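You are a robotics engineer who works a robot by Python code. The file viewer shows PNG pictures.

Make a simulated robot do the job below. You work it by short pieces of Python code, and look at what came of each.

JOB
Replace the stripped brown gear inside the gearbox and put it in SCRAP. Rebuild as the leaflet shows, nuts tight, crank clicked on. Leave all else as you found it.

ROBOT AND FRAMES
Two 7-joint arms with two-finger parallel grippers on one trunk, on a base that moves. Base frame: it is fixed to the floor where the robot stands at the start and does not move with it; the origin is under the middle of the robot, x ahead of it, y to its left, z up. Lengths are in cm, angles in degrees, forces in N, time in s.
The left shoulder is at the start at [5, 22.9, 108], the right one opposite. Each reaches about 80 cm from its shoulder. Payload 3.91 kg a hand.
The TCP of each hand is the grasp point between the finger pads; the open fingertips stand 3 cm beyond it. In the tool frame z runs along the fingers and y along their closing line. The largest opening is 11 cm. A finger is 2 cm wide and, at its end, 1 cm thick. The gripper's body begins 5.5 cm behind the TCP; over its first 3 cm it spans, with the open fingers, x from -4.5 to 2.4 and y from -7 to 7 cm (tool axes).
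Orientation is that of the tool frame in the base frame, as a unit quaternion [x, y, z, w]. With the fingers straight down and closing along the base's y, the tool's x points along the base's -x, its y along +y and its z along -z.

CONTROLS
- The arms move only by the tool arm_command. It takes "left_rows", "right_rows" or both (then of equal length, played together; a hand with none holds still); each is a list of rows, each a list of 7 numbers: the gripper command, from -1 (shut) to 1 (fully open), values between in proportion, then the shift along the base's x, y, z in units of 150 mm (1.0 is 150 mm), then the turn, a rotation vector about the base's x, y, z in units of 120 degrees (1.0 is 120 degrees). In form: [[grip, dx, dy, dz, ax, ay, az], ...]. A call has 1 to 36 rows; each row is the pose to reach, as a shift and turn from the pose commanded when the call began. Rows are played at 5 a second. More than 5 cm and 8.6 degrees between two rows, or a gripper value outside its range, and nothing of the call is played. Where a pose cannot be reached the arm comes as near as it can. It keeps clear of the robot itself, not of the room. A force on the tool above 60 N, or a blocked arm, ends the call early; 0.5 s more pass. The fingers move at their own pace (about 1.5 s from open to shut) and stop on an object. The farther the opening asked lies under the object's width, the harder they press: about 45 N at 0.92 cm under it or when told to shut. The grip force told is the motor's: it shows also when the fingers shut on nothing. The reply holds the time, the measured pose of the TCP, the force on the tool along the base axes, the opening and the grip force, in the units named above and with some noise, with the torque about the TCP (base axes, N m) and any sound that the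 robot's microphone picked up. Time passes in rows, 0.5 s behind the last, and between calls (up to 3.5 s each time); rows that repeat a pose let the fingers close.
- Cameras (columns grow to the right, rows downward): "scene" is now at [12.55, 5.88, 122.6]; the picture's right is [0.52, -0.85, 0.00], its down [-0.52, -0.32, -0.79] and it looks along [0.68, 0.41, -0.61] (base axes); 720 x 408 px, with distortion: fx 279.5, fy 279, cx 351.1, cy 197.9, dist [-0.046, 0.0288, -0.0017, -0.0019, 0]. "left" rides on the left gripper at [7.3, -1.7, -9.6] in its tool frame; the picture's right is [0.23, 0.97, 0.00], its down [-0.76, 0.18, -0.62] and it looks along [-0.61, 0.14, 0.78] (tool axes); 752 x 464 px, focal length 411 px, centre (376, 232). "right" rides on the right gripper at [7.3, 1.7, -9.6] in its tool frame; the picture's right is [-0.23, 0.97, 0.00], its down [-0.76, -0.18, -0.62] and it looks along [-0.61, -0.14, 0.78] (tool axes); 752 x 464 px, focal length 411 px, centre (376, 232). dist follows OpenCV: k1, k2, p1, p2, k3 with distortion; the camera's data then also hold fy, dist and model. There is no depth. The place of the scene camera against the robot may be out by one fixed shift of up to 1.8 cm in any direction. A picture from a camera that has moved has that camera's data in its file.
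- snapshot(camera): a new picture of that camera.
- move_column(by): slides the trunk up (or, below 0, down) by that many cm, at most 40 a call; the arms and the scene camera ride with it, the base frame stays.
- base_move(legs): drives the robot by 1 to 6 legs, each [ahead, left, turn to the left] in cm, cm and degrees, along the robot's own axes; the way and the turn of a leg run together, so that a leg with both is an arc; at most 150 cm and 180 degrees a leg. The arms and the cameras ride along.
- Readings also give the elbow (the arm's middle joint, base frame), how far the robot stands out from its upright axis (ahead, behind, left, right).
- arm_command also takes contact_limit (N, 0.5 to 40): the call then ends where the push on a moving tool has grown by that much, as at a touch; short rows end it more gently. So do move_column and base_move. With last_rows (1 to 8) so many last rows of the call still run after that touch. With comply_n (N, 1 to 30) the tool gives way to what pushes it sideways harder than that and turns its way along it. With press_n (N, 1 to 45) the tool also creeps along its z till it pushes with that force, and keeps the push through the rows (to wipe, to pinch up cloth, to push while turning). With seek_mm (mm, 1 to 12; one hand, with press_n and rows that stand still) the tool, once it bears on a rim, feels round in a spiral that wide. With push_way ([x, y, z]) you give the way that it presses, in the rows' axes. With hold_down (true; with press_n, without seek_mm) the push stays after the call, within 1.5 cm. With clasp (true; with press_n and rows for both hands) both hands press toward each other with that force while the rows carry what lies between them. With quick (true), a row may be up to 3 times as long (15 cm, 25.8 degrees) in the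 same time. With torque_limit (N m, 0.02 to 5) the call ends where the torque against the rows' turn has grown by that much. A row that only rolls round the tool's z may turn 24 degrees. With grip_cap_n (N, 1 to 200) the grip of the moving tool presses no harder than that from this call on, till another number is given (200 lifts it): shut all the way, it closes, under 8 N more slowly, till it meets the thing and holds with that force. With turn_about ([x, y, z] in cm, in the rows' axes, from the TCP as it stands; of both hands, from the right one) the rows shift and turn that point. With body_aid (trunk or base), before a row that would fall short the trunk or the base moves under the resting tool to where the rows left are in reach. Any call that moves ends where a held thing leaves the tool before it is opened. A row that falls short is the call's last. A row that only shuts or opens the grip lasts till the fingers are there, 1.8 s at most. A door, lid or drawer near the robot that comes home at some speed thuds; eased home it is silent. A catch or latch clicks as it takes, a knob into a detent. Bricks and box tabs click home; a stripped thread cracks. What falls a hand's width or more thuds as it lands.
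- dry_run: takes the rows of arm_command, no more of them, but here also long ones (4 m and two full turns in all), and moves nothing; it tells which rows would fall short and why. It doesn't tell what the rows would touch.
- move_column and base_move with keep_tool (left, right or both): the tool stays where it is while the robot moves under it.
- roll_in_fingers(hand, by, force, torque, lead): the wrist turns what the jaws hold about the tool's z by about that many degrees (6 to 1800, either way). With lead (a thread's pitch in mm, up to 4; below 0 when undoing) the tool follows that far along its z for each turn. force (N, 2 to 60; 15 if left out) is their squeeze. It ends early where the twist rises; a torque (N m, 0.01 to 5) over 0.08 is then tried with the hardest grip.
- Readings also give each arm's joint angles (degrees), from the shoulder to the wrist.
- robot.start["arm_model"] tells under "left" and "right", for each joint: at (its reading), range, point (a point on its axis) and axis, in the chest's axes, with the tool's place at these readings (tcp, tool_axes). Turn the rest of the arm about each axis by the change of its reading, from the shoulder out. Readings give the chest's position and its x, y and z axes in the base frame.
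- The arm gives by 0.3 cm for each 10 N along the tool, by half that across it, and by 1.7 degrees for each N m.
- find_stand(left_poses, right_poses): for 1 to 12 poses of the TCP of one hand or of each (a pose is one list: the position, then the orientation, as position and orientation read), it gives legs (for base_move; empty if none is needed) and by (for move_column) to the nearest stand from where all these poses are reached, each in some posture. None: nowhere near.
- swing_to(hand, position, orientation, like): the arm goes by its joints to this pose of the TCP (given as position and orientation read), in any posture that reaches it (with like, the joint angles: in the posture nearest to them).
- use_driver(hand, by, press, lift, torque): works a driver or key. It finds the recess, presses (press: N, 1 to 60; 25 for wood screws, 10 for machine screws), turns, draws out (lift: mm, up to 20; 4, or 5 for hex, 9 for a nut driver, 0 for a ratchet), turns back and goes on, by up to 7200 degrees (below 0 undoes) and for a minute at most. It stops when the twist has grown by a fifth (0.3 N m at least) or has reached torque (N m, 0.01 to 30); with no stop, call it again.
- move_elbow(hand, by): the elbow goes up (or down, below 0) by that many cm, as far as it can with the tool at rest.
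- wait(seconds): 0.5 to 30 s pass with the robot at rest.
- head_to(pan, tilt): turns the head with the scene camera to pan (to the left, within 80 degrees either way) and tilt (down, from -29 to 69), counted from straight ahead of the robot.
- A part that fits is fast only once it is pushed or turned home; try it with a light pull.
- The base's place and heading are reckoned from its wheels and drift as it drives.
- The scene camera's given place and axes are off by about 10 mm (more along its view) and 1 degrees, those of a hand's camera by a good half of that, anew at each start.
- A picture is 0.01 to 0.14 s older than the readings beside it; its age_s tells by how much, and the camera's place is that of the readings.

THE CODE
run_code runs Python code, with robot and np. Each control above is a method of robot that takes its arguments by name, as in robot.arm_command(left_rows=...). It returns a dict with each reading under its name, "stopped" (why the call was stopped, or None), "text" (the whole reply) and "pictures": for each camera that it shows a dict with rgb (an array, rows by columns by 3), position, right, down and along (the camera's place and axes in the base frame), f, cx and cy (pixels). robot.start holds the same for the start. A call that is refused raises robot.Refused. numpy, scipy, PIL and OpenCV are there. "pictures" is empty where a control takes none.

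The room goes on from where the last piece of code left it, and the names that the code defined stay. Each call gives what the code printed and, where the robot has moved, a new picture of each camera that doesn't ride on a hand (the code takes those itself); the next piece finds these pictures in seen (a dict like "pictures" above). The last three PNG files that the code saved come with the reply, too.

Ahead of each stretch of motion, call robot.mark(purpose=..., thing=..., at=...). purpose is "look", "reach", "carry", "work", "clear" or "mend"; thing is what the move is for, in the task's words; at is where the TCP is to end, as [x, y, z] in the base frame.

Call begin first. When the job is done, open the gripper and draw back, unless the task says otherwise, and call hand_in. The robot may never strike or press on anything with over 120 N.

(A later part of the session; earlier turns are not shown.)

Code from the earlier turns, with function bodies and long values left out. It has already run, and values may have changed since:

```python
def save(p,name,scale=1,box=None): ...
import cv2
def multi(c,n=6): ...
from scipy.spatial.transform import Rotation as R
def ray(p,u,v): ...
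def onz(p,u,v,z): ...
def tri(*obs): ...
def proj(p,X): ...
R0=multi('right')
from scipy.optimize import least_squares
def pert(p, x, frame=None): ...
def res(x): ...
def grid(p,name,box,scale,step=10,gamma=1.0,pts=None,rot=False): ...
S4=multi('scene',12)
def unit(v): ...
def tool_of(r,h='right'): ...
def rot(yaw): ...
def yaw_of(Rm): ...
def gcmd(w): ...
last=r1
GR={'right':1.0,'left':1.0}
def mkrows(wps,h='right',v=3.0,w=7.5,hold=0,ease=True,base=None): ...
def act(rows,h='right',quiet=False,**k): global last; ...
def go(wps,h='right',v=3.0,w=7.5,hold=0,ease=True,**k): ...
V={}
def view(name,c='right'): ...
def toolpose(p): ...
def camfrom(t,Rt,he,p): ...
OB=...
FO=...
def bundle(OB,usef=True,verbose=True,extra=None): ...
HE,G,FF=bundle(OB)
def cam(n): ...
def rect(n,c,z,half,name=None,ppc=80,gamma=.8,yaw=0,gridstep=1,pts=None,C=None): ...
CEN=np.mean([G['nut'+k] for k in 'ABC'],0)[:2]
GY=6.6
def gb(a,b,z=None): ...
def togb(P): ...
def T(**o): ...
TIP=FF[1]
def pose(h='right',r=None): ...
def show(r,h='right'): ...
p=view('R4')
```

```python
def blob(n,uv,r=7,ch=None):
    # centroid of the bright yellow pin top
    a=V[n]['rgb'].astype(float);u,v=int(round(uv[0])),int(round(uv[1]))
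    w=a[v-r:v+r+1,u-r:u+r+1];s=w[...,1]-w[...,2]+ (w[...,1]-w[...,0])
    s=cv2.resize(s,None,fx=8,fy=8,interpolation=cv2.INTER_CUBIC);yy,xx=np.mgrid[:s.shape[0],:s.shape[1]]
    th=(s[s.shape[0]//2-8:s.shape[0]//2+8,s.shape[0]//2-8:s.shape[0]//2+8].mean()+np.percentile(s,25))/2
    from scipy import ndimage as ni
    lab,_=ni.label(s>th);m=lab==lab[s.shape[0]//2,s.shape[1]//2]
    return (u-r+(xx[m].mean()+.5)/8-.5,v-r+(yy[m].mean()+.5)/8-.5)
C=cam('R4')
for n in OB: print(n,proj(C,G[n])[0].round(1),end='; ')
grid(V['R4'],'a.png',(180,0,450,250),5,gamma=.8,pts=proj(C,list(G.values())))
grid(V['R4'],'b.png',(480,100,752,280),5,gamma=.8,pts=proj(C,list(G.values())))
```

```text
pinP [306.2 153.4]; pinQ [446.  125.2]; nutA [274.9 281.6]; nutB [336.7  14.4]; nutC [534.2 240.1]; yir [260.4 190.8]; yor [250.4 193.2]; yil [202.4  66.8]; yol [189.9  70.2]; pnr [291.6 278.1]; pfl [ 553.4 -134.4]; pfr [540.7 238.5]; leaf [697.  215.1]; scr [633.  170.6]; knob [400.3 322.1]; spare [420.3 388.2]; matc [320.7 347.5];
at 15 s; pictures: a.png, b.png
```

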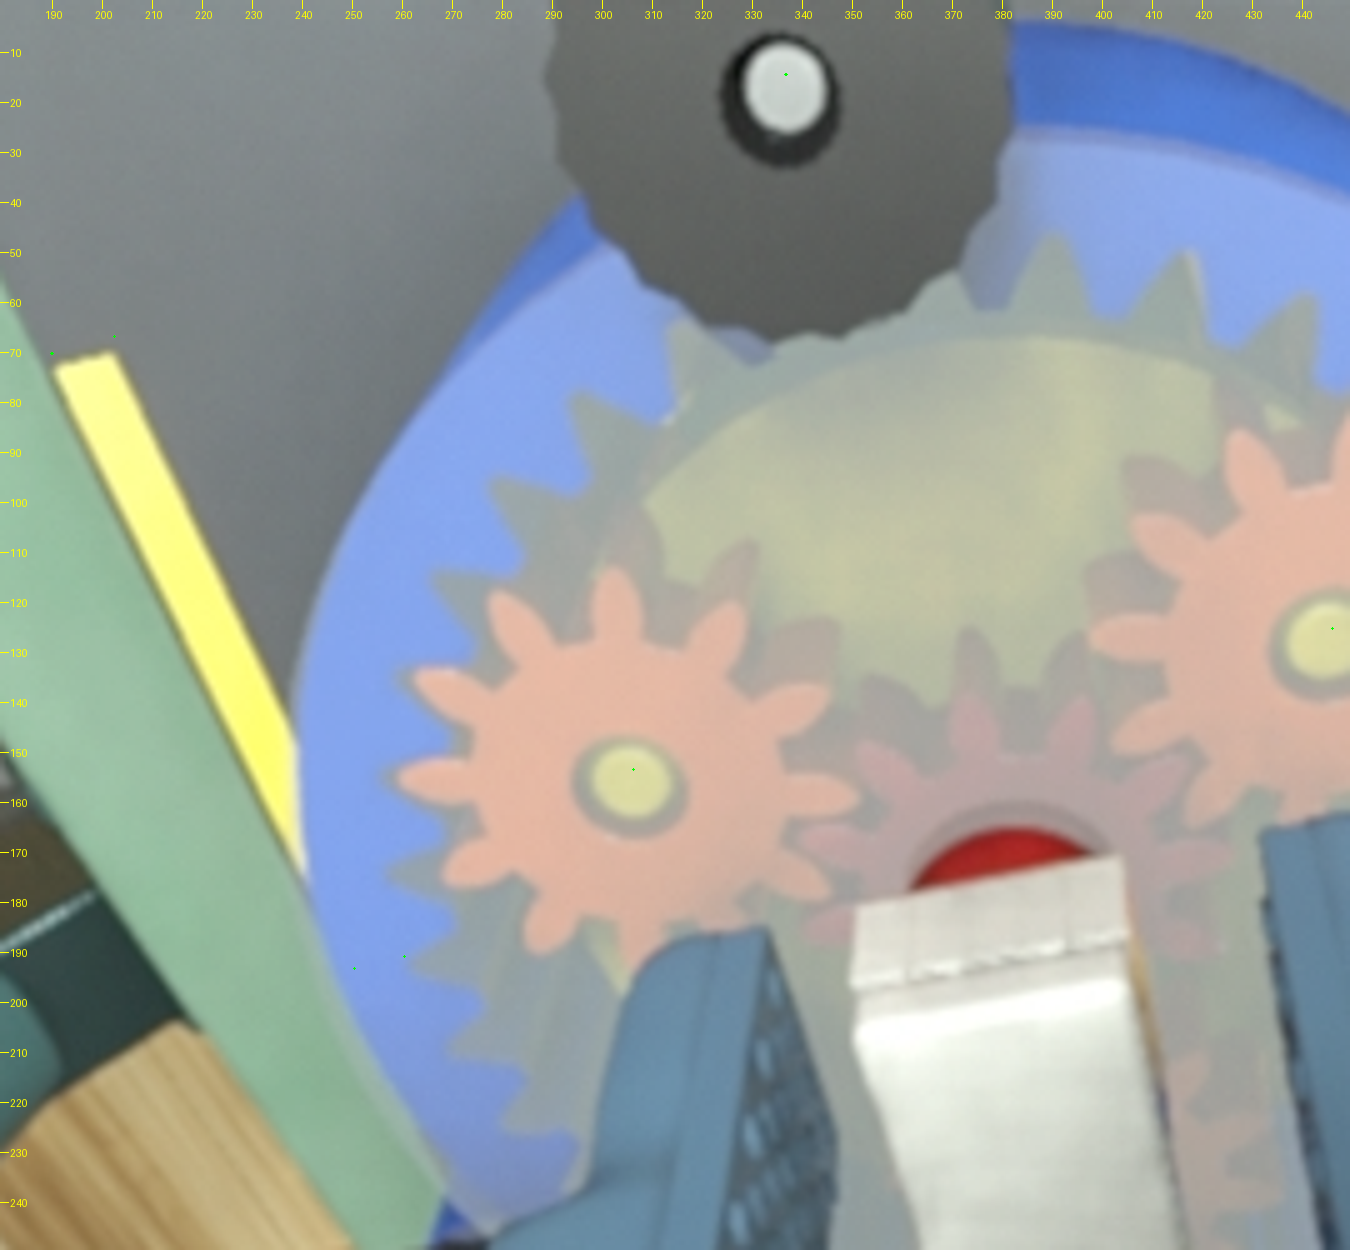

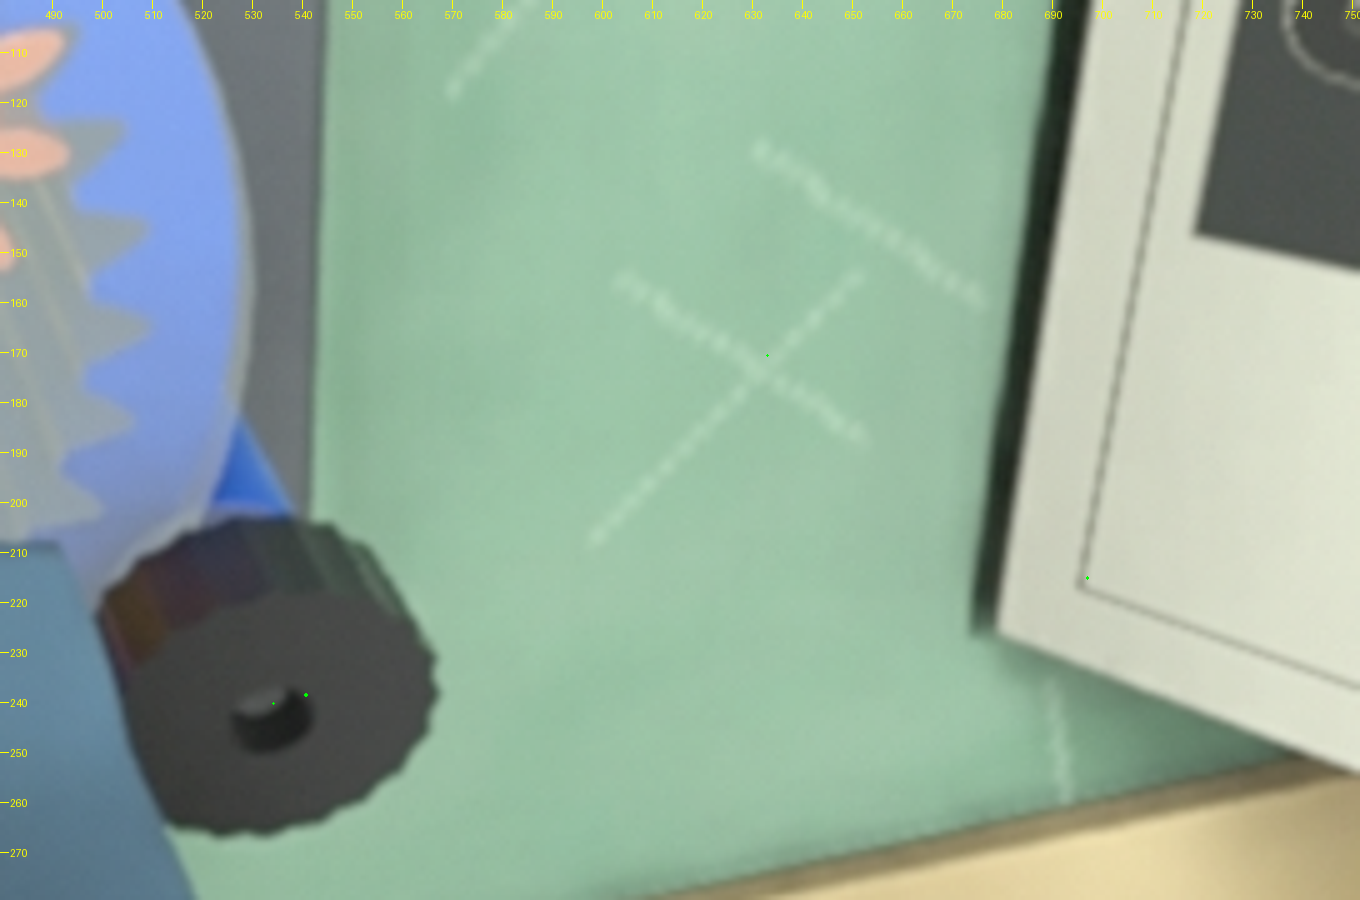

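```python
for i in range(3):
    last=robot.wait(seconds=0.5);show(last);print(last['right_orientation'],last['chest position'],last['right_joint angles'],last['right_elbow'])
    p=robot.snapshot(camera='right')['pictures']['right'];print(p['position'],p['along'],robot.snapshot(camera='scene')['pictures']['scene']['position'])
print(V['R4']['r']['right_joint angles'],V['R3']['r']['right_joint angles'],V['R3']['r']['right_elbow'])
```

```text
t 15.1 pos [53.07 27.55 93.1 ] gb [ 0.1  -0.06] read [52.92, 27.61, 92.93] yaw -83.2 tilt [-0.02 -0.1 ] F [0.1, 0.1, -1.2] T [0.0, -0.04, 0.04] w 3.3 g 0.1 j7 -13.6 ch 108.11 stop None {'left_mean force': [0.08, 0.21, -0.42], 'right_mean force': [0.37, -0.19, -0.13]}
[0.664, 0.748, 0.001, 0.001] [6.71, 15.31, 108.11] [97.3, 9.4, -92.7, 79.7, -82.7, 89.8, -13.6] [47.52, -2.11, 111.88]
[ 53.88  34.98 102.66] [-0.0686 -0.6196 -0.7819] [ 20.    18.33 121.42]
t 15.6 pos [53.07 27.55 93.11] gb [ 0.1  -0.06] read [52.91, 27.61, 92.93] yaw -83.2 tilt [-0.02 -0.1 ] F [0.0, 0.5, 0.0] T [-0.04, 0.01, 0.01] w 3.3 g 0.1 j7 -13.6 ch 108.11 stop None {'left_mean force': [0.16, -0.23, -0.07], 'right_mean force': [0.42, -0.22, 0.17]}
[0.664, 0.748, 0.001, 0.001] [6.71, 15.31, 108.11] [97.3, 9.4, -92.7, 79.7, -82.7, 89.8, -13.6] [47.52, -2.11, 111.88]
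[ 53.88  34.98 102.67] [-0.0685 -0.6196 -0.7819] [ 20.    18.33 121.42]
t 16.1 pos [53.07 27.55 93.11] gb [ 0.1  -0.06] read [52.92, 27.61, 92.94] yaw -83.2 tilt [-0.02 -0.1 ] F [-0.5, -0.3, 0.4] T [-0.02, -0.03, -0.01] w 3.3 g 0.2 j7 -13.6 ch 108.11 stop None {'left_mean force': [0.18, -0.02, 0.33], 'right_mean force': [0.01, 0.05, -0.04]}
[0.664, 0.748, 0.001, 0.001] [6.71, 15.31, 108.11] [97.3, 9.4, -92.7, 79.7, -82.7, 89.8, -13.6] [47.52, -2.11, 111.88]
[ 53.88  34.98 102.67] [-0.0685 -0.6196 -0.7819] [ 20.    18.33 121.42]
[97.3, 9.5, -92.8, 79.8, -82.7, 89.8, -13.6] [102.6, 8.4, -89.4, 75.3, -78.7, 95.1, -16.5] [46.85, -1.66, 114.68]
at 16 s; pictures: scene
```

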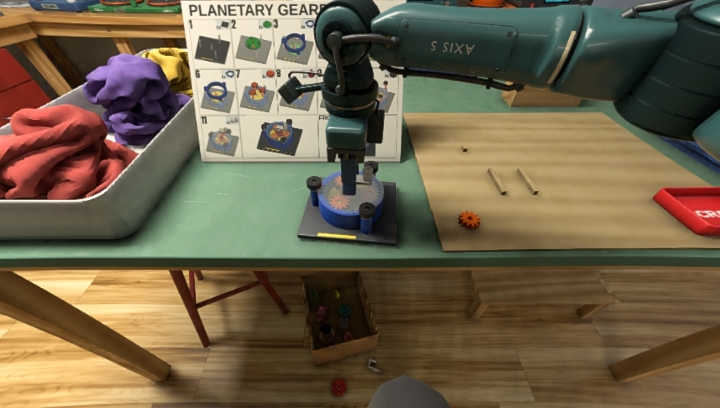

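```python
print(S4['position'],S4['along'],seen['scene']['position'],seen['scene']['along'])
OB['pinP']['R4']=(305.8,156.0);OB['pinQ']['R4']=(444.8,127.7);OB['nutB']['R4']=(335.6,19.6);OB['nutC']['R4']=(534,243)
OB['yil']['R4']=(202,69.7);OB['yol']['R4']=(190.2,73);OB['leaf']['R4']=(695.8,217);OB['scr']['R4']=(632,174.2)
OB['scr2']={'R3':(545.5,160),'R4':(598.5,207.5)}
OB['scr3']={'R1':(487.5,202.5),'R2':(518.7,24.5),'R3':(544,39.5),'R4':(609,67.5)}
del OB['scr2'],OB['scr3']
FO+=[(3.3,1,1,431.5,165.5),(3.3,-1,1,332.7,185)]
def bundle(OB,sp=.04,sr=.1,verbose=True,mix=0,grps=None):
    names=list(OB);vs=sorted({k for o in OB.values() for k in o});TP={k:toolpose(V[k]) for k in vs}
    if mix:
        for k in vs:
            t,Rt=tool_of(V[k]['r']);d=R.from_matrix(Rt@TP[k][1].T).as_rotvec()
            TP[k]=(TP[k][0]*(1-mix)+t*mix,R.from_rotvec(d*mix).as_matrix()@TP[k][1])
    X0=np.array([tri(*[(V[k],*uv) for k,uv in OB[n].items()])[0] for n in names])
    def res(x):
        he=x[:6];f=x[6:10];dv=x[10:10+6*len(vs)].reshape(-1,6);X=x[10+6*len(vs):].reshape(-1,3);o=[]
        C={k:camfrom(TP[k][0]+dv[i,:3],R.from_rotvec(np.radians(dv[i,3:])).as_matrix()@TP[k][1],he,V[k]) for i,k in enumerate(vs)}
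        for n,Xi in zip(names,X):
            for k,uv in OB[n].items(): o+=list((proj(C[k],Xi)[0]-uv)/.35)
        c0=camfrom(np.zeros(3),np.eye(3),he,V['R1'])
        for w,sy,sx,u,v in FO: o+=list((proj(c0,[f[3]+sx*f[0],sy*(w/2+f[2]),f[1]])[0]-[u,v])/.7)
        o+=list(he/.6)+[(f[0]-.9)/.3,(f[1]-2.775)/.01,f[2]/.2,f[3]/.05]+list((dv/[sp,sp,sp,sr,sr,sr]).ravel())
        g=dict(zip(names,X))
        for grp in (('nutA','nutB','nutC'),('pinP','pinQ'),('yir','yor','yil','yol'),('pnr','pfl','pfr')):
            o+=[(g[a][2]-g[grp[0]][2])/.02 for a in grp[1:]]
        return np.array(o)
    s=least_squares(res,np.r_[np.zeros(6),.9,2.775,0,0,np.zeros(6*len(vs)),X0.ravel()],loss='soft_l1')
    sd=np.sqrt(np.diag(np.linalg.inv(s.jac.T@s.jac)))
    G=dict(zip(names,s.x[10+6*len(vs):].reshape(-1,3)))
    dv=s.x[10:10+6*len(vs)].reshape(-1,6)
    if verbose:
        print('cost',s.cost,'n',len(s.fun)-len(s.x));print('he',s.x[:6].round(3),sd[:6].round(3));print('f',s.x[6:10].round(3),sd[6:10].round(3))
        for k,d in zip(vs,dv): print(k,d.round(3),'read-cam',(tool_of(V[k]['r'])[0]-toolpose(V[k])[0]).round(2),np.degrees(R.from_matrix(tool_of(V[k]['r'])[1]@toolpose(V[k])[1].T).as_rotvec()).round(2))
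        for n in names: print(n,G[n].round(2),end='; ')
        print();print('R',np.linalg.norm(G['pinP']-G['pinQ'])/3**.5,np.linalg.norm(G['nutA']-G['nutC'])/3**.5,np.mean([G['nut'+k] for k in 'ABC'],0))
    return s.x[:6],G,s.x[6:10]
a=bundle(OB,.01,.02);b=bundle(OB);c=bundle(OB,mix=.5);d=bundle(OB,mix=1)
```

```text
[ 20.    18.32 121.38] [ 0.7009  0.1623 -0.6945] [ 20.    18.33 121.42] [ 0.7009  0.1626 -0.6944]
cost 32.13129741640364 n 77
he [ 0.687 -0.239  0.156  0.159  0.086 -0.53 ] [0.052 0.027 0.053 0.094 0.098 0.104]
f [ 0.947  2.775  0.079 -0.015] [0.012 0.01  0.018 0.037]
R1 [-0.005  0.002 -0.002  0.     0.009  0.003] read-cam [-0.13  0.05  0.03] [ 0.04 -0.03  0.05]
R2 [ 0.009 -0.011  0.004 -0.006 -0.006  0.001] read-cam [-0.04  0.   -0.  ] [-0.13 -0.    0.04]
R3 [-0.023 -0.005 -0.002 -0.003  0.007 -0.006] read-cam [-0.06 -0.1  -0.02] [ 0.04 -0.06 -0.16]
R4 [ 0.01   0.061 -0.     0.004 -0.006  0.001] read-cam [-0.15  0.07 -0.17] [ 0.12 -0.15  0.01]
pinP [50.21 28.77 88.87]; pinQ [55.32 29.37 88.87]; nutA [48.15 24.04 90.6 ]; nutB [52.24 33.49 90.59]; nutC [58.44 25.21 90.6 ]; yir [46.75 25.34 85.53]; yor [46.22 25.25 85.54]; yil [46.04 31.29 85.53]; yol [45.51 31.22 85.53]; pnr [46.85 19.18 85.4 ]; pfl [59.07 36.03 85.41]; pfr [60.87 20.78 85.4 ]; leaf [68.6  21.59 85.41]; scr [65.29 23.86 84.38]; knob [53.23 25.06 93.91]; spare [53.9   7.84 86.06]; matc [47.25 12.28 85.26]; 
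R 2.9707960446958226 5.9758708687 [52.94458934 27.58073334 90.59622922]
cost 22.317528110556196 n 77
he [ 0.675 -0.247  0.144  0.242  0.099 -0.526] [0.06  0.036 0.058 0.13  0.133 0.107]
f [ 0.947  2.775  0.079 -0.01 ] [0.012 0.01  0.019 0.043]
R1 [-0.002  0.005  0.015 -0.015  0.022  0.03 ] read-cam [-0.13  0.05  0.03] [ 0.04 -0.03  0.05]
R2 [ 0.014 -0.027  0.009  0.003 -0.019  0.024] read-cam [-0.04  0.   -0.  ] [-0.13 -0.    0.04]
R3 [-0.028 -0.018 -0.017 -0.032  0.012 -0.039] read-cam [-0.06 -0.1  -0.02] [ 0.04 -0.06 -0.16]
R4 [ 0.012  0.063 -0.008  0.023 -0.017 -0.016] read-cam [-0.15  0.07 -0.17] [ 0.12 -0.15  0.01]
pinP [50.21 28.77 88.85]; pinQ [55.32 29.37 88.85]; nutA [48.15 24.03 90.58]; nutB [52.24 33.49 90.58]; nutC [58.44 25.22 90.58]; yir [46.75 25.33 85.5 ]; yor [46.21 25.24 85.5 ]; yil [46.03 31.3  85.49]; yol [45.5  31.22 85.49]; pnr [46.85 19.16 85.36]; pfl [59.09 36.04 85.36]; pfr [60.89 20.78 85.35]; leaf [68.59 21.59 85.4 ]; scr [65.27 23.89 84.4 ]; knob [53.22 25.06 93.91]; spare [53.89  7.83 86.04]; matc [47.26 12.22 85.18]; 
R 2.9725116310849304 5.978352462594508 [52.94409699 27.58087374 90.58149583]
cost 22.162554859005972 n 77
he [ 0.718 -0.239  0.11   0.287  0.072 -0.522] [0.061 0.036 0.06  0.131 0.134 0.108]
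f [0.949 2.775 0.088 0.024] [0.013 0.01  0.019 0.045]
R1 [ 0.001 -0.006  0.005 -0.012  0.031  0.006] read-cam [-0.13  0.05  0.03] [ 0.04 -0.03  0.05]
R2 [-0.003 -0.018  0.004  0.029 -0.017  0.003] read-cam [-0.04  0.   -0.  ] [-0.13 -0.    0.04]
R3 [-0.037  0.011 -0.025 -0.035  0.019  0.008] read-cam [-0.06 -0.1  -0.02] [ 0.04 -0.06 -0.16]
R4 [ 0.042  0.013  0.013  0.007 -0.007 -0.028] read-cam [-0.15  0.07 -0.17] [ 0.12 -0.15  0.01]
pinP [50.15 28.78 88.75]; pinQ [55.29 29.38 88.75]; nutA [48.08 24.02 90.5 ]; nutB [52.19 33.52 90.5 ]; nutC [58.41 25.21 90.5 ]; yir [46.67 25.32 85.38]; yor [46.13 25.23 85.38]; yil [45.95 31.33 85.37]; yol [45.41 31.25 85.37]; pnr [46.76 19.12 85.25]; pfl [59.07 36.08 85.25]; pfr [60.87 20.74 85.25]; leaf [68.62 21.56 85.28]; scr [65.3  23.86 84.26]; knob [53.18 25.05 93.85]; spare [53.84  7.73 85.93]; matc [47.18 12.15 85.08]; 
R 2.987105508708536 6.003310818245768 [52.89423825 27.5838708  90.50178399]
cost 25.999706781716245 n 77
he [ 0.754 -0.237  0.086  0.331  0.064 -0.52 ] [0.072 0.037 0.064 0.136 0.137 0.109]
f [0.95  2.775 0.093 0.057] [0.013 0.01  0.02  0.062]
R1 [ 0.004 -0.016 -0.003 -0.012  0.032 -0.016] read-cam [-0.13  0.05  0.03] [ 0.04 -0.03  0.05]
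R2 [-0.017 -0.001  0.001  0.071 -0.022 -0.013] read-cam [-0.04  0.   -0.  ] [-0.13 -0.    0.04]
R3 [-0.031  0.058 -0.03  -0.034  0.022  0.056] read-cam [-0.06 -0.1  -0.02] [ 0.04 -0.06 -0.16]
R4 [ 0.089 -0.018  0.036 -0.007  0.012 -0.039] read-cam [-0.15  0.07 -0.17] [ 0.12 -0.15  0.01]
pinP [50.11 28.8  88.64]; pinQ [55.28 29.39 88.64]; nutA [48.02 24.01 90.4 ]; nutB [52.16 33.56 90.4 ]; nutC [58.4  25.21 90.4 ]; yir [46.61 25.31 85.23]; yor [46.06 25.23 85.24]; yil [45.88 31.36 85.23]; yol [45.34 31.28 85.23]; pnr [46.7  19.08 85.12]; pfl [59.07 36.14 85.12]; pfr [60.88 20.72 85.12]; leaf [68.68 21.53 85.14]; scr [65.35 23.84 84.1 ]; knob [53.15 25.04 93.77]; spare [53.81  7.63 85.79]; matc [47.11 12.07 84.94]; 
R 3.0036193247967904 6.032453803856193 [52.86115679 27.59275768 90.40340166]
at 16 s; pictures: none, as the robot has not moved
```

```python
HE,G,FF=c
CEN=np.mean([G['nut'+k] for k in 'ABC'],0)[:2]
GY=np.mean([np.degrees(np.arctan2(*(G['nut'+k][:2]-CEN)[::-1]))%360-a for k,a in zip('ABC',(210,90,330))]);print(CEN,GY)
def mixpose(p):
    t1,R1_=toolpose(p);t2,R2_=tool_of(p['r']);d=R.from_matrix(R2_@R1_.T).as_rotvec()
    return (t1+t2)/2,R.from_rotvec(d/2).as_matrix()@R1_
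def cam(n):
    p=V[n] if isinstance(n,str) else n
    return camfrom(*(p['pose'] if 'pose' in p else mixpose(p)),HE,p)
def meas():
    p=dict(robot.snapshot(camera='right')['pictures']['right']);p['r']=last
    t,Rt=mixpose(p);return t,R.from_matrix(Rt)
EST=meas();EST=(EST[0]+[.04,.01,.01],EST[1])
def pose(h='right',r=None):
    if h=='right' and r is None: return EST
    r=r or last; return np.array(r[h+'_position'],float),R.from_quat(r[h+'_orientation'])
def show(r,h='right'):
    p,Rr=pose(h);m=Rr.as_matrix()
    known=set(robot.start.keys())
    print('t',r.get('time_s'),'pos',p.round(2),'gb',togb(p)[:2],'yaw %.1f'%yaw_of(m),'tilt',np.degrees(m[:2,2]).round(2),'F',r[h+'_wrist_force'],'T',r[h+'_torque'],'w',r[h+'_width'],'g',r[h+'_grasp_force'],'j7',r[h+'_joint angles'][6],'ch',r['chest position'][2],'stop',r['stopped'],{k:v for k,v in r.items() if k not in known and 'joints allow' not in k and k!='left_mean force'})
def act(rows,h='right',quiet=False,gain=None,**k):
    global last,EST
    r=robot.arm_command(**{h+'_rows':rows},**k); last=r; GR[h]=rows[-1][0]
    if h=='right':
        pe=EST[0]+15*np.array(rows[-1][1:4]);Re=R.from_rotvec(np.radians(120*np.array(rows[-1][4:7])))*EST[1]
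        pm,Rm=meas();d=pm-pe;dr=(Rm*Re.inv()).as_rotvec()
        far=np.linalg.norm(rows[-1][1:4])*15+np.linalg.norm(rows[-1][4:7])*12
        g=gain if gain is not None else (1. if (r['stopped'] or 'press_n' in k or 'comply_n' in k or np.abs(d).max()>.25) else (.6 if far>8 else .3))
        EST=(pe+g*d,R.from_rotvec(g*dr)*Re)
        if not quiet: print('meas-exp',d.round(2),np.degrees(dr).round(2),end=' ')
    if not quiet: show(r,h)
    return r
def view(name,c='right'):
    p=dict(robot.snapshot(camera=c)['pictures'][c]); p['r']={k:v for k,v in last.items() if k!='pictures'}
    if c=='right': p['pose']=(EST[0].copy(),EST[1].as_matrix())
    V[name]=p; return p
YC=GY-90
robot.mark(purpose='reach',thing='crank',at=list(gb(0,0,93.03)))
rows=mkrows([(gb(0,0,93.03),YC,2.6)],ease=False); rows+=[[-1]+rows[-1][1:]]*3
act(rows)
p=view('R5');save(p,'a.png',2)
```

```text
[52.89423825 27.5838708 ] 6.648207363227726
meas-exp [-0.05 -0.1   0.04] [-0.02 -0.08 -0.38] t 17.2 pos [52.88 27.55 93.04] gb [-0.02 -0.03] yaw -83.5 tilt [ 0.02 -0.01] F [1.0, -0.2, -0.5] T [0.01, -0.01, -0.04] w 1.73 g 45.0 j7 -12.7 ch 108.11 stop None {'right_mean force': [-0.03, 0.02, -0.18]}
at 17 s; pictures: scene, a.png
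```

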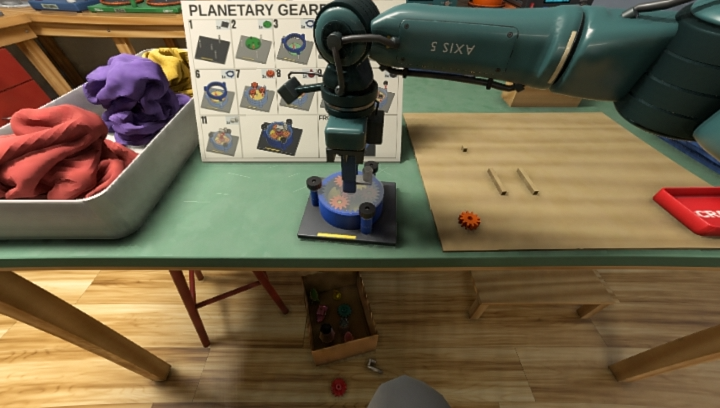

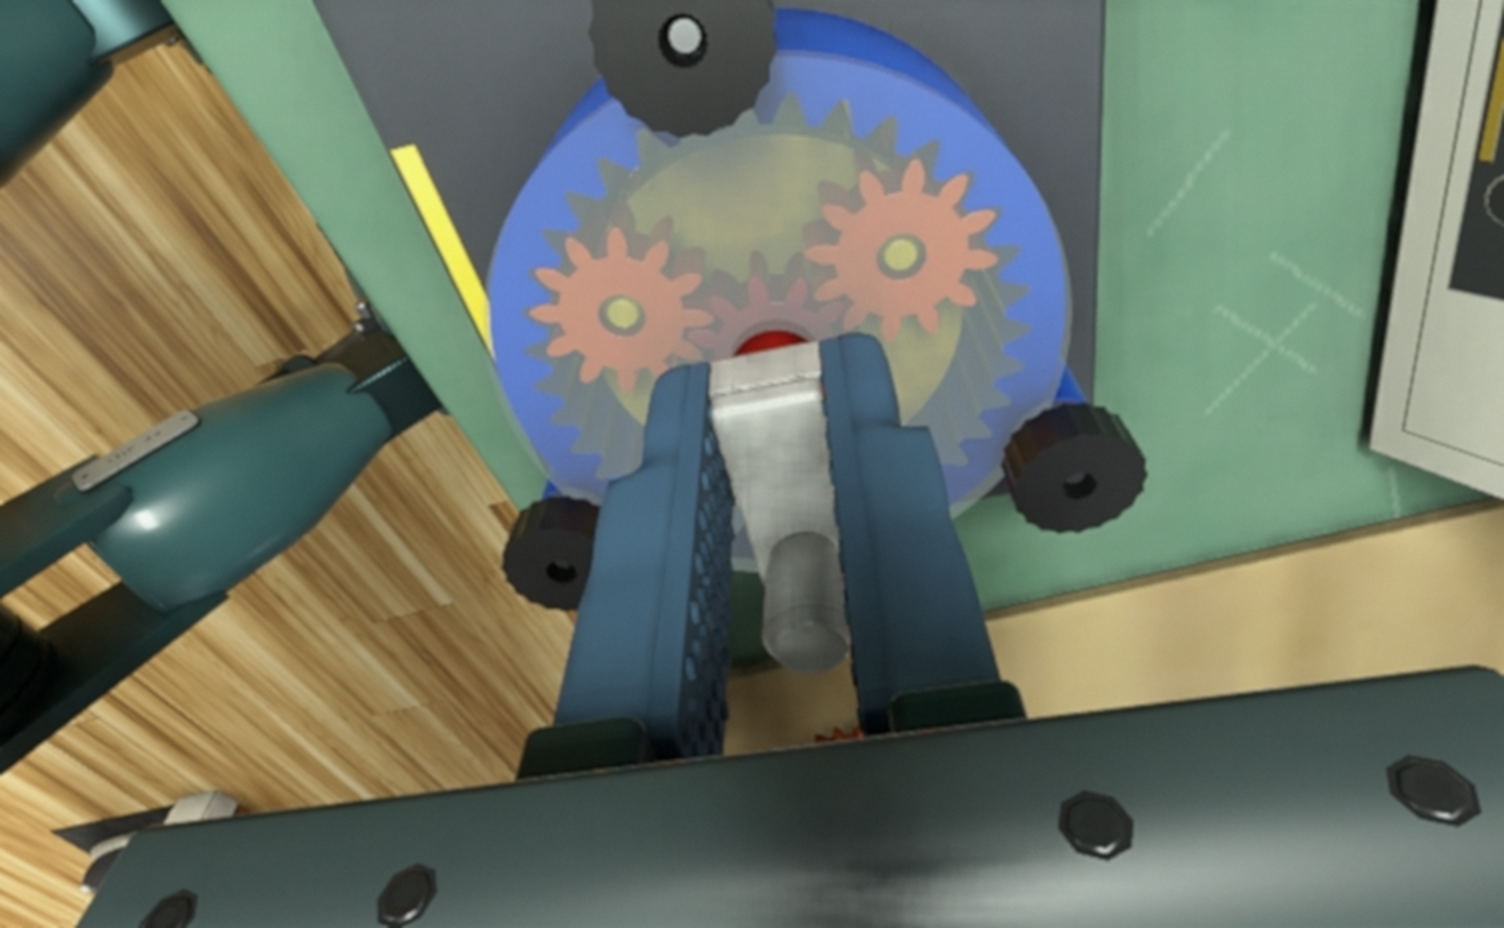

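```python
CR_GRASP=(EST[0].copy(),EST[1])
robot.mark(purpose='work',thing='crank',at=list(gb(0,0,95)))
go([(EST[0]+[0,0,.7],EST[1])],v=.15,hold=2,ease=False,contact_limit=30)
print(last['text'][-300:])
p=view('R6');save(p,'a.png',2)
```

```text
meas-exp [-0.08  0.03 -0.1 ] [ 0.06 -0.05 -0.26] t 18.8 pos [52.85 27.56 93.71] gb [-0.04 -0.02] yaw -83.5 tilt [0.04 0.01] F [0.4, 0.1, 0.6] T [0.0, 0.0, 0.0] w 1.73 g 45.2 j7 -12.6 ch 108.11 stop None {'right_mean force': [0.21, -0.22, 0.38], 'heard': 'pop'}
of: [190.0, -160.0]
trunk travel left (down, up): [-30.0, 20.3]
robot x, y, heading: [7.04, 15.05, 13.0]
stands out: [53.3, 29.5, 56.2, 31.8]
chest position: [6.72, 15.31, 108.11]
chest axes: [[0.974, 0.2264, -0.0001], [-0.2264, 0.974, 0.0], [0.0001, 0.0, 1.0]]
head pan, tilt: [0.0, 44.0]
heard: pop
at 19 s; pictures: scene, a.png
```

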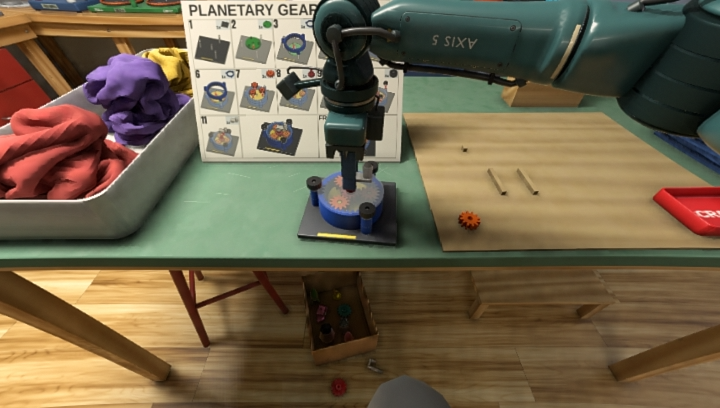

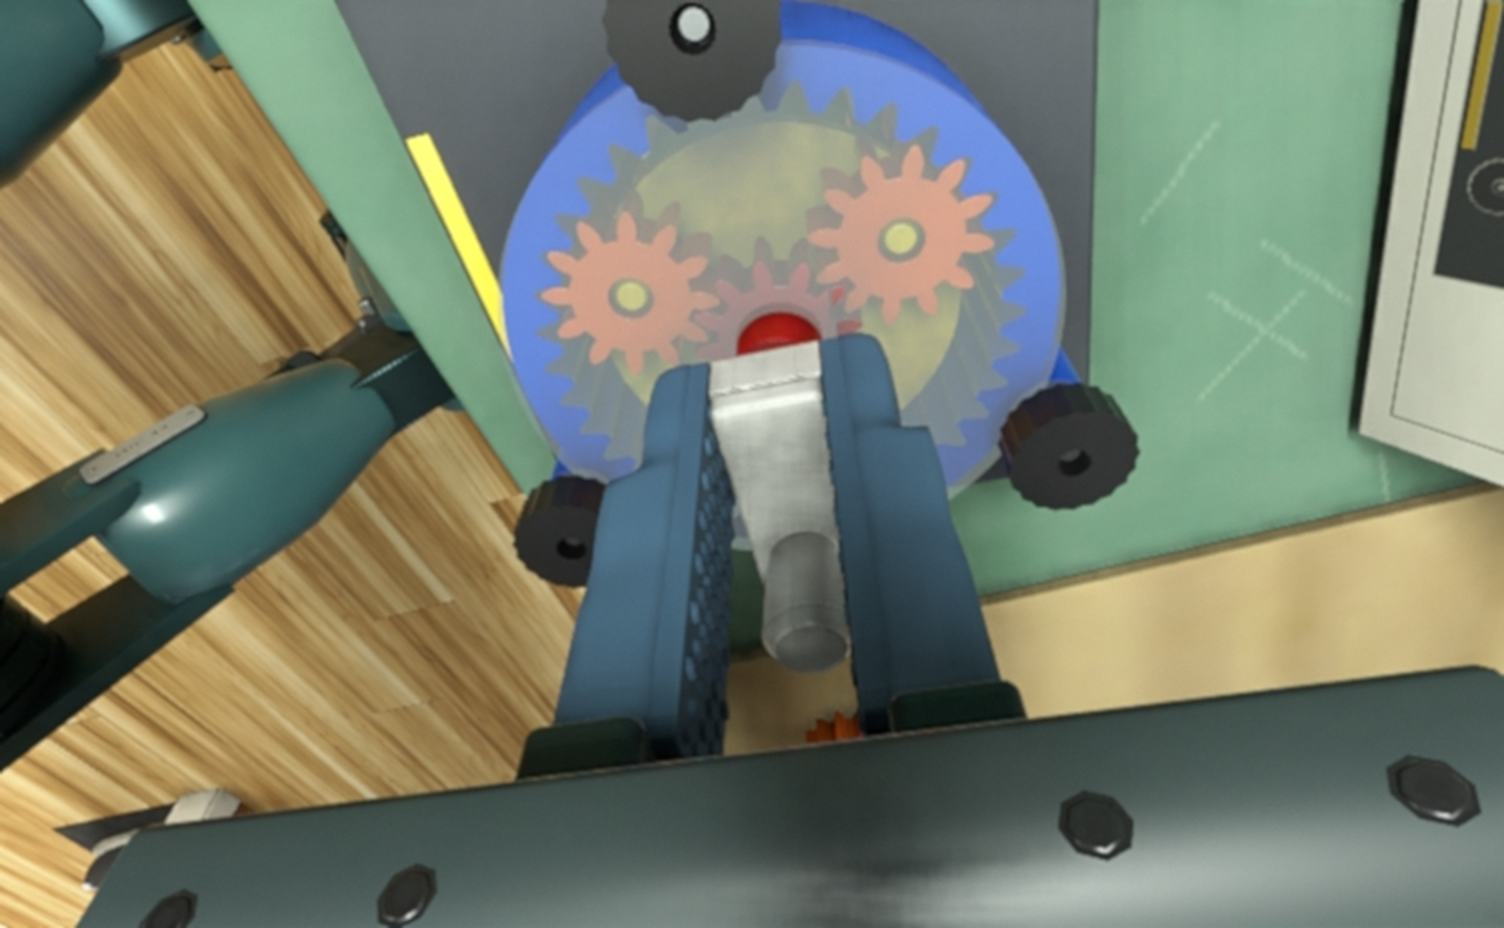

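```python
MO=np.array([47.2,12.15]);MY=13.5
def mat(u,v,z):
    c,s=np.cos(np.radians(MY)),np.sin(np.radians(MY));return np.array([MO[0]+u*c-v*s,MO[1]+u*s+v*c,z])
def tomat(P):
    c,s=np.cos(np.radians(MY)),np.sin(np.radians(MY));d=np.array(P[:2])-MO
    return np.array([d[0]*c+d[1]*s,-d[0]*s+d[1]*c]).round(2)
robot.mark(purpose='carry',thing='crank',at=[72.8,7.3,87.6])
p0=EST[0]
go([(p0+[0,0,2.2],YC,None,1.5),(p0+[1.5,-2.5,4],YC+10),([64,13,96.5],-35),([72,7.8,92.5],-5),([72.5,7.4,90.5],-5,None,2)],v=3.5,hold=1)
p=view('R7');save(p,'a.png',2)
```

```text
meas-exp [ 0.19 -0.01  0.09] [-0.14  0.1  -0.05] t 22.1 pos [72.61  7.4  90.55] gb [ 17.25 -22.33] yaw -5.0 tilt [-0.06 -0.08] F [0.1, 0.2, -0.9] T [0.03, 0.02, 0.0] w 1.73 g 45.0 j7 -137.1 ch 108.11 stop None {}
at 22 s; pictures: scene, a.png
```

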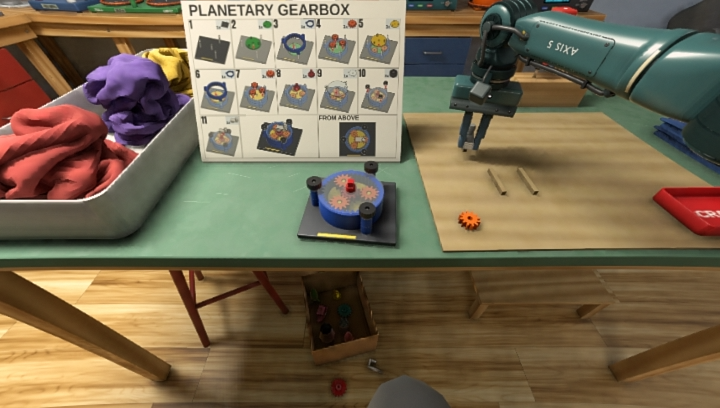

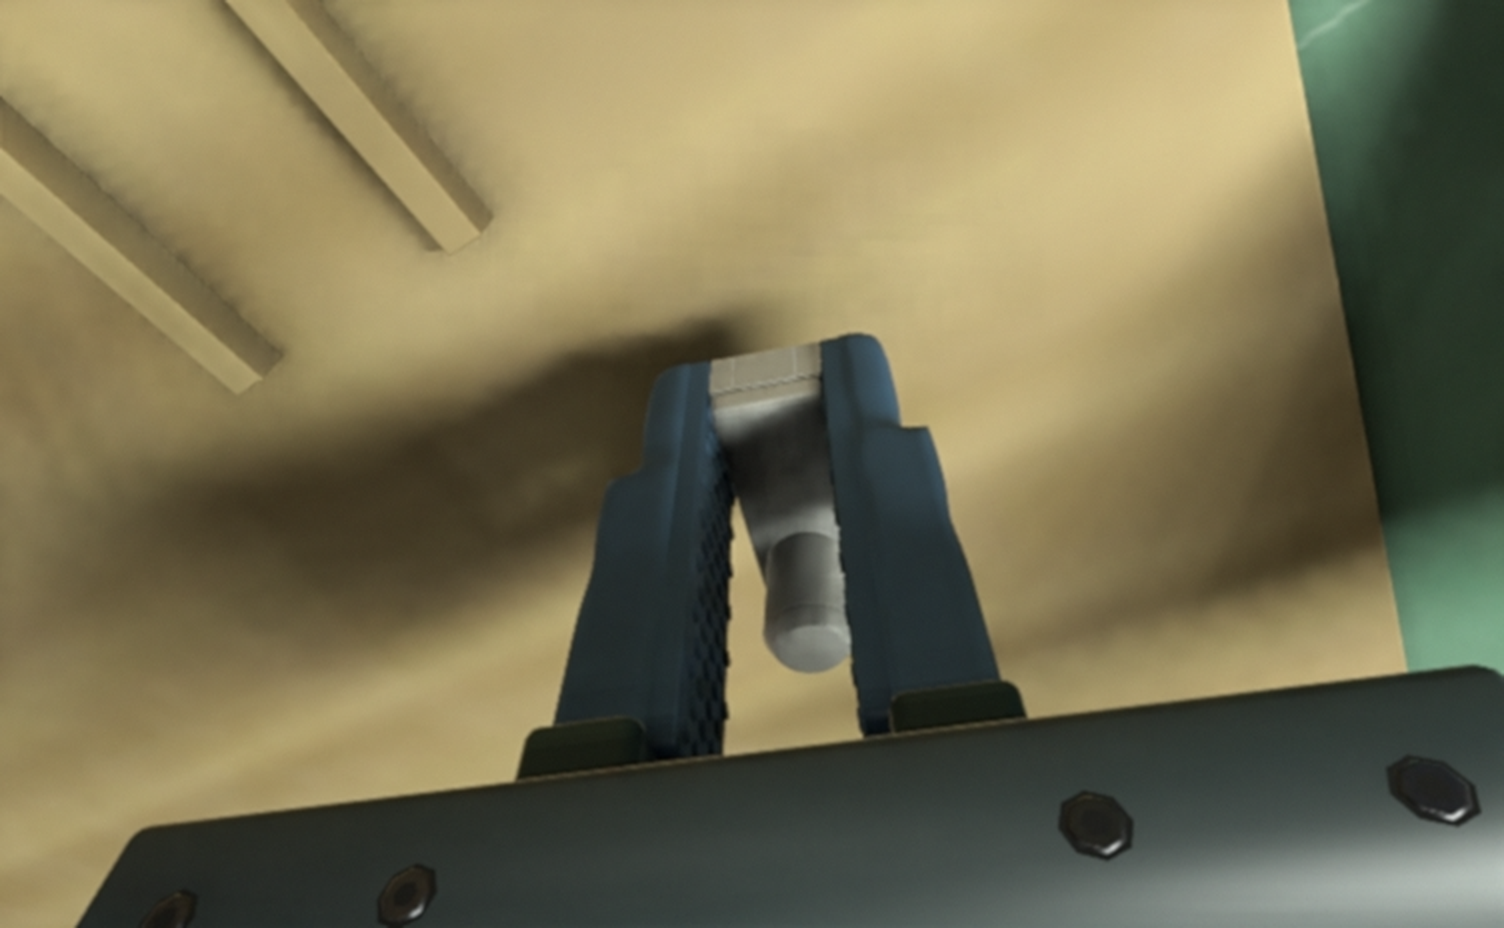

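```python
print('rail1 far bottom',T(R1=(119.5,300.5),R2=(345.5,364),R7=(246.5,109)))
print('rail1 far top',T(R1=(115,308),R2=(345,371.5),R7=(240,116.5)))
print('rail2 far bottom',T(R1=(66.5,309.5),R7=(142.5,176.5)))
print('rail2 far top',T(R1=(62,316.3),R7=(131.5,187.5)))
print('block bottom near',T(R2=(412.5,367.5),R3=(650.8,303.3)))
for zm in (84.5,84.7):
    C=cam('R3');a=onz(C,650.8,303.3,zm);b=onz(C,667.5,299.5,zm);cc=onz(C,649.5,312,zm);print(a,b,[proj(C,a+[0,0,h]).round(1) for h in (.8,1,1.2)])
S5=multi('scene',1);save(S5,'a.png',6,(175,0,415,170));grid(S5,'b.png',(440,110,510,190),12,gamma=.8)
```

```text
rail1 far bottom (array([68.98,  2.82, 84.63]), array([ 13.11, -26.46,  84.63]), [0.01, 0.06, 0.04])
rail1 far top (array([68.89,  2.92, 85.67]), array([ 13.03, -26.35,  85.67]), [0.02, 0.04, 0.02])
rail2 far bottom (array([70.32, -2.94, 84.7 ]), array([ 13.77, -32.34,  84.7 ]), [0.05, 0.05])
rail2 far top (array([70.3 , -2.91, 85.6 ]), array([ 13.76, -32.3 ,  85.6 ]), [0.0, 0.0])
block bottom near (array([74.9 ,  7.38, 84.69]), array([ 19.52, -22.62,  84.69]), [0.04, 0.04])
[75.10704132  7.08911969 84.5       ] [76.37441823  7.43948581 84.5       ] [array([[655.8, 310.4]]), array([[657.1, 312.2]]), array([[658.4, 314.1]])]
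[74.9340237   7.32685758 84.7       ] [76.19088048  7.67431541 84.7       ] [array([[655.9, 310.5]]), array([[657.1, 312.3]]), array([[658.5, 314.2]])]
at 22 s; pictures: a.png, b.png
```

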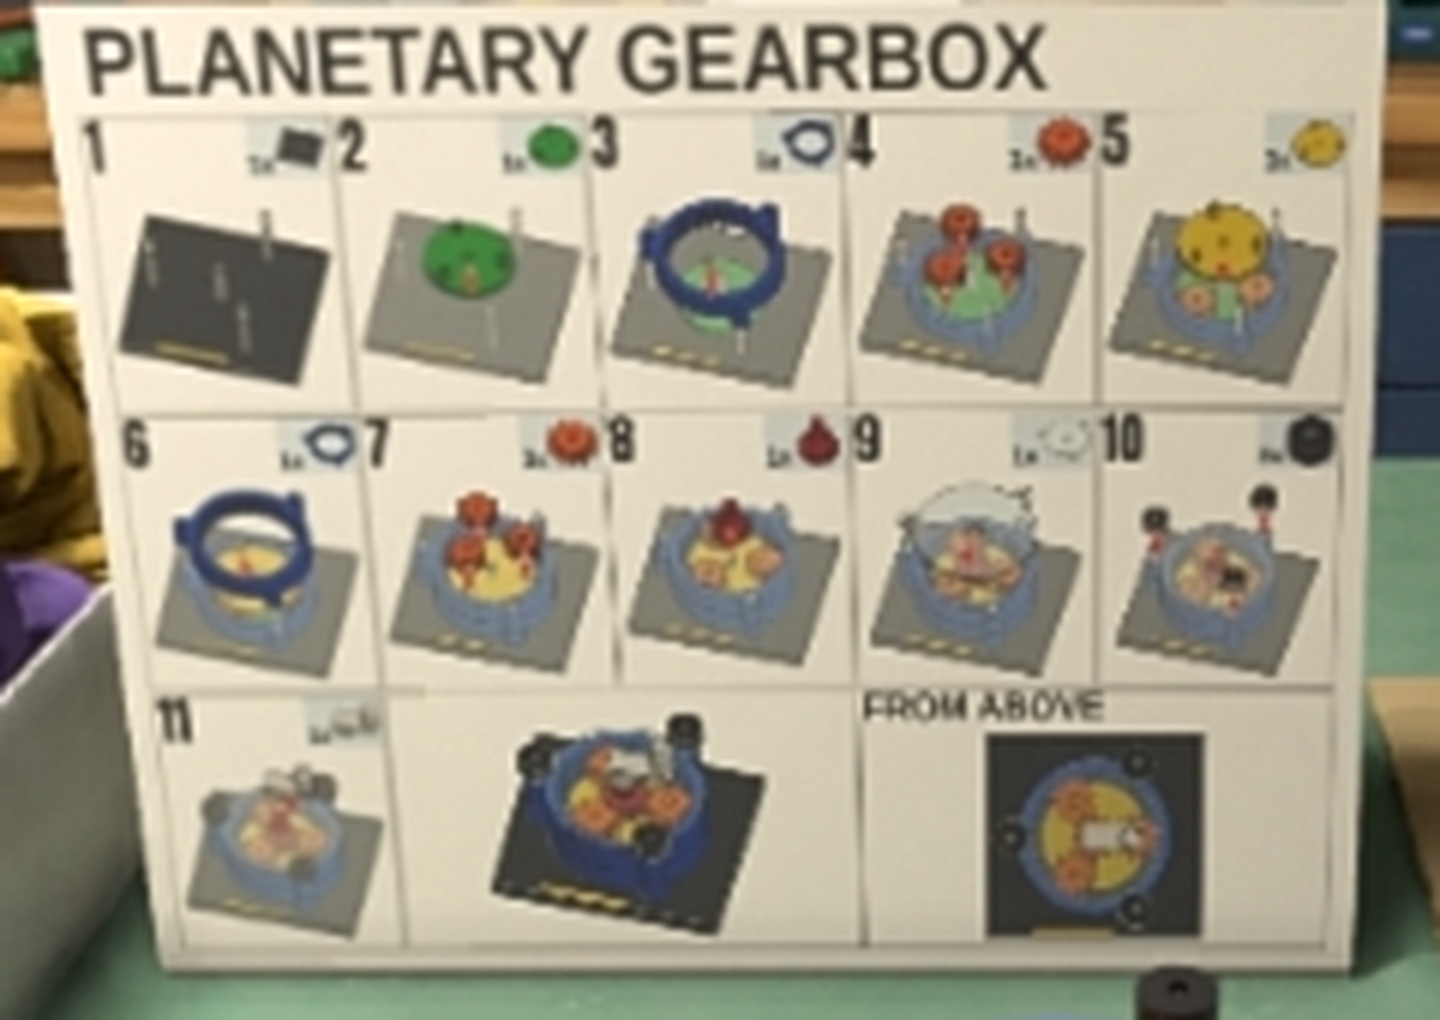

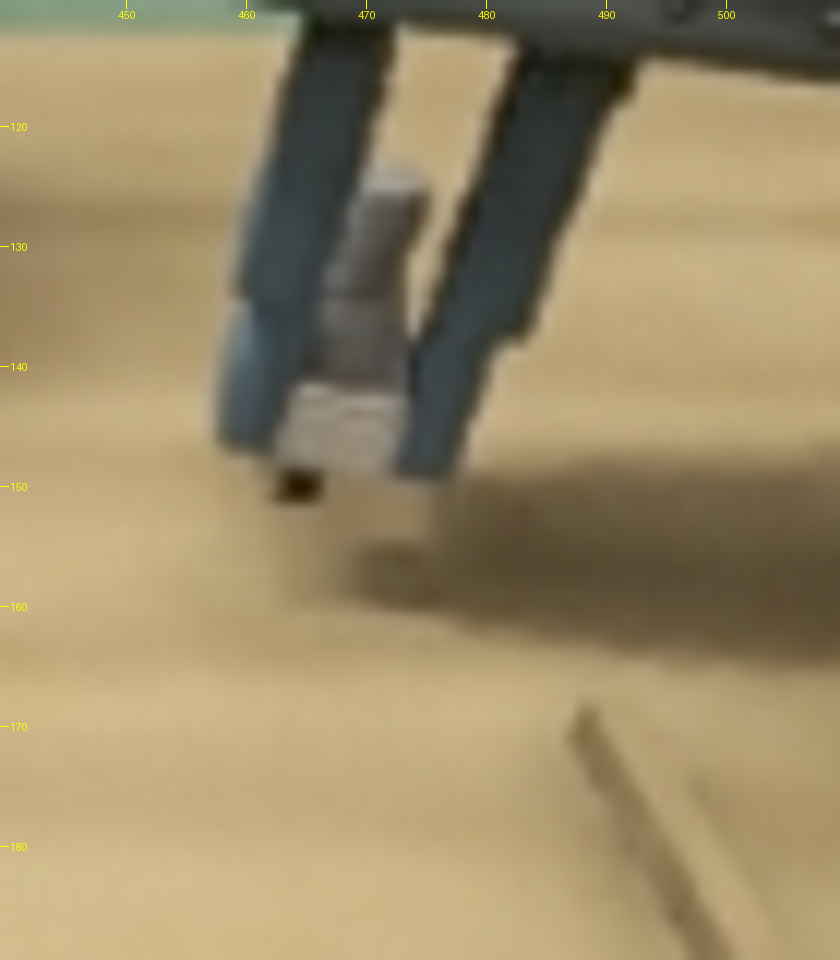

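```python
ZM=84.65
def down(xy,zfast,zend,yaw,limit=4,vs=.12,v=1.0,width=None,**k):
    r1_=mkrows([([xy[0],xy[1],zfast],yaw,width)],v=v,ease=False)
    n=int(np.ceil(abs(zfast-zend)/vs))
    rows=r1_+[r1_[-1][:3]+[r1_[-1][3]+(zend-zfast)*(i+1)/n/15]+r1_[-1][4:] for i in range(n)]
    return act(rows,contact_limit=limit,**k)
r=down([72.9,7.3],87.9,87.25,-5,limit=3)
p=view('R8');save(p,'a.png',2)
```

```text
meas-exp [-0.2   0.07  0.4 ] [-0.13 -0.   -0.07] t 24.6 pos [72.7   7.37 87.65] gb [ 17.33 -22.37] yaw -5.1 tilt [ 0.   -0.13] F [-0.6, 0.3, 0.5] T [-0.01, 0.0, -0.01] w 1.73 g 45.6 j7 -137.4 ch 108.11 stop stopped in row 8 (right hand): the force on the tool changed by as much as was asked; the commanded pose now lies on the row's line, as far along as the tool got {'stopped in row 8 (right hand)': "the force on the tool changed by as much as was asked; the commanded pose now lies on the row's line, as far along as the tool got"}
at 25 s; pictures: scene, a.png
```

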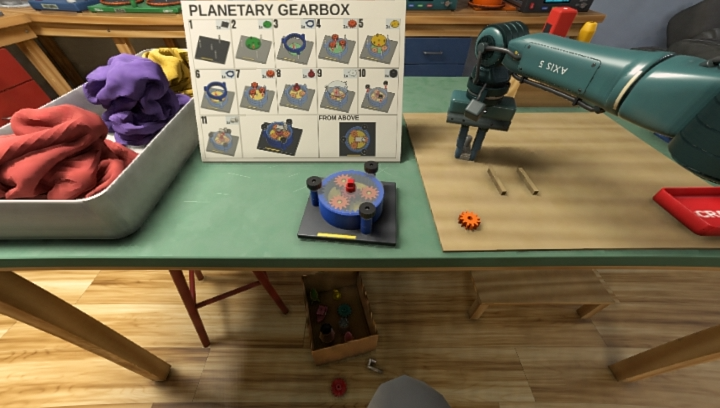

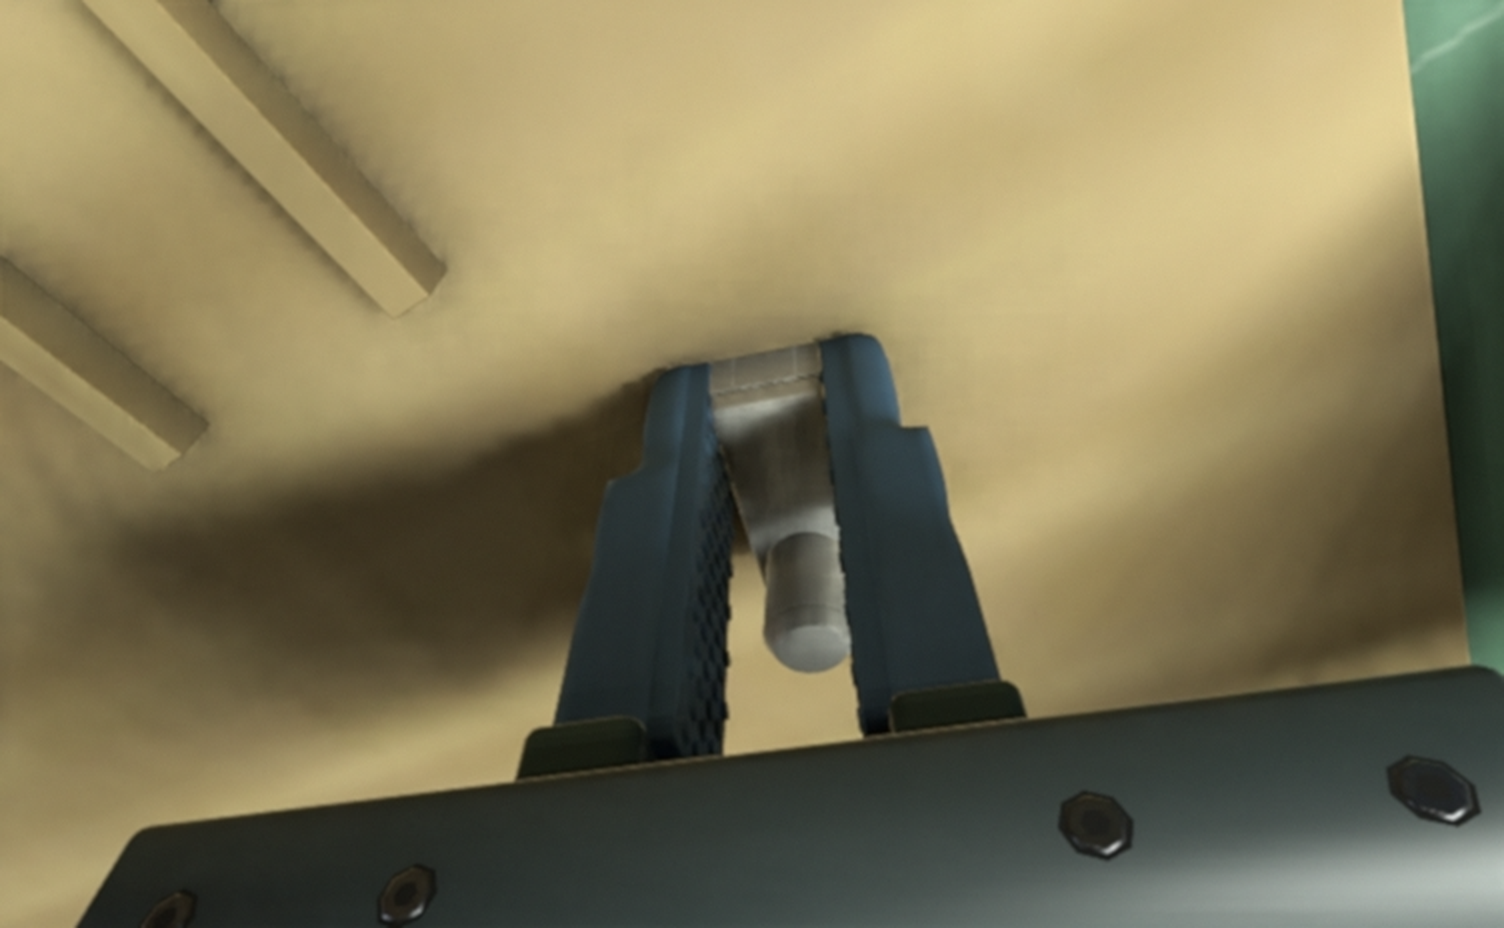

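```python
CR_PARK=(EST[0].copy(),EST[1])
def release(width,up,v=1.5,n=2,extra=None,**k):
    p0,R0_=EST;g=gcmd(width)
    rows=[[g,0,0,0,0,0,0]]*n
    GR['right']=g
    rows+=mkrows([(p0+[0,0,up],R0_,None,v)]+(extra or []),**k)
    return rows
robot.mark(purpose='clear',thing='crank',at=list(EST[0]+[0,0,5]))
act(release(3.4,5.0,v=2))
p=view('R9');save(p,'a.png',2)
```

```text
meas-exp [ 0.14 -0.13  0.07] [ 0.02 -0.03  0.01] t 26.6 pos [72.74  7.33 92.67] gb [ 17.37 -22.41] yaw -5.1 tilt [ 0.01 -0.13] F [-0.3, -0.9, -0.8] T [-0.02, -0.01, -0.02] w 3.34 g 0.0 j7 -137.8 ch 108.11 stop None {}
at 27 s; pictures: scene, a.png
```

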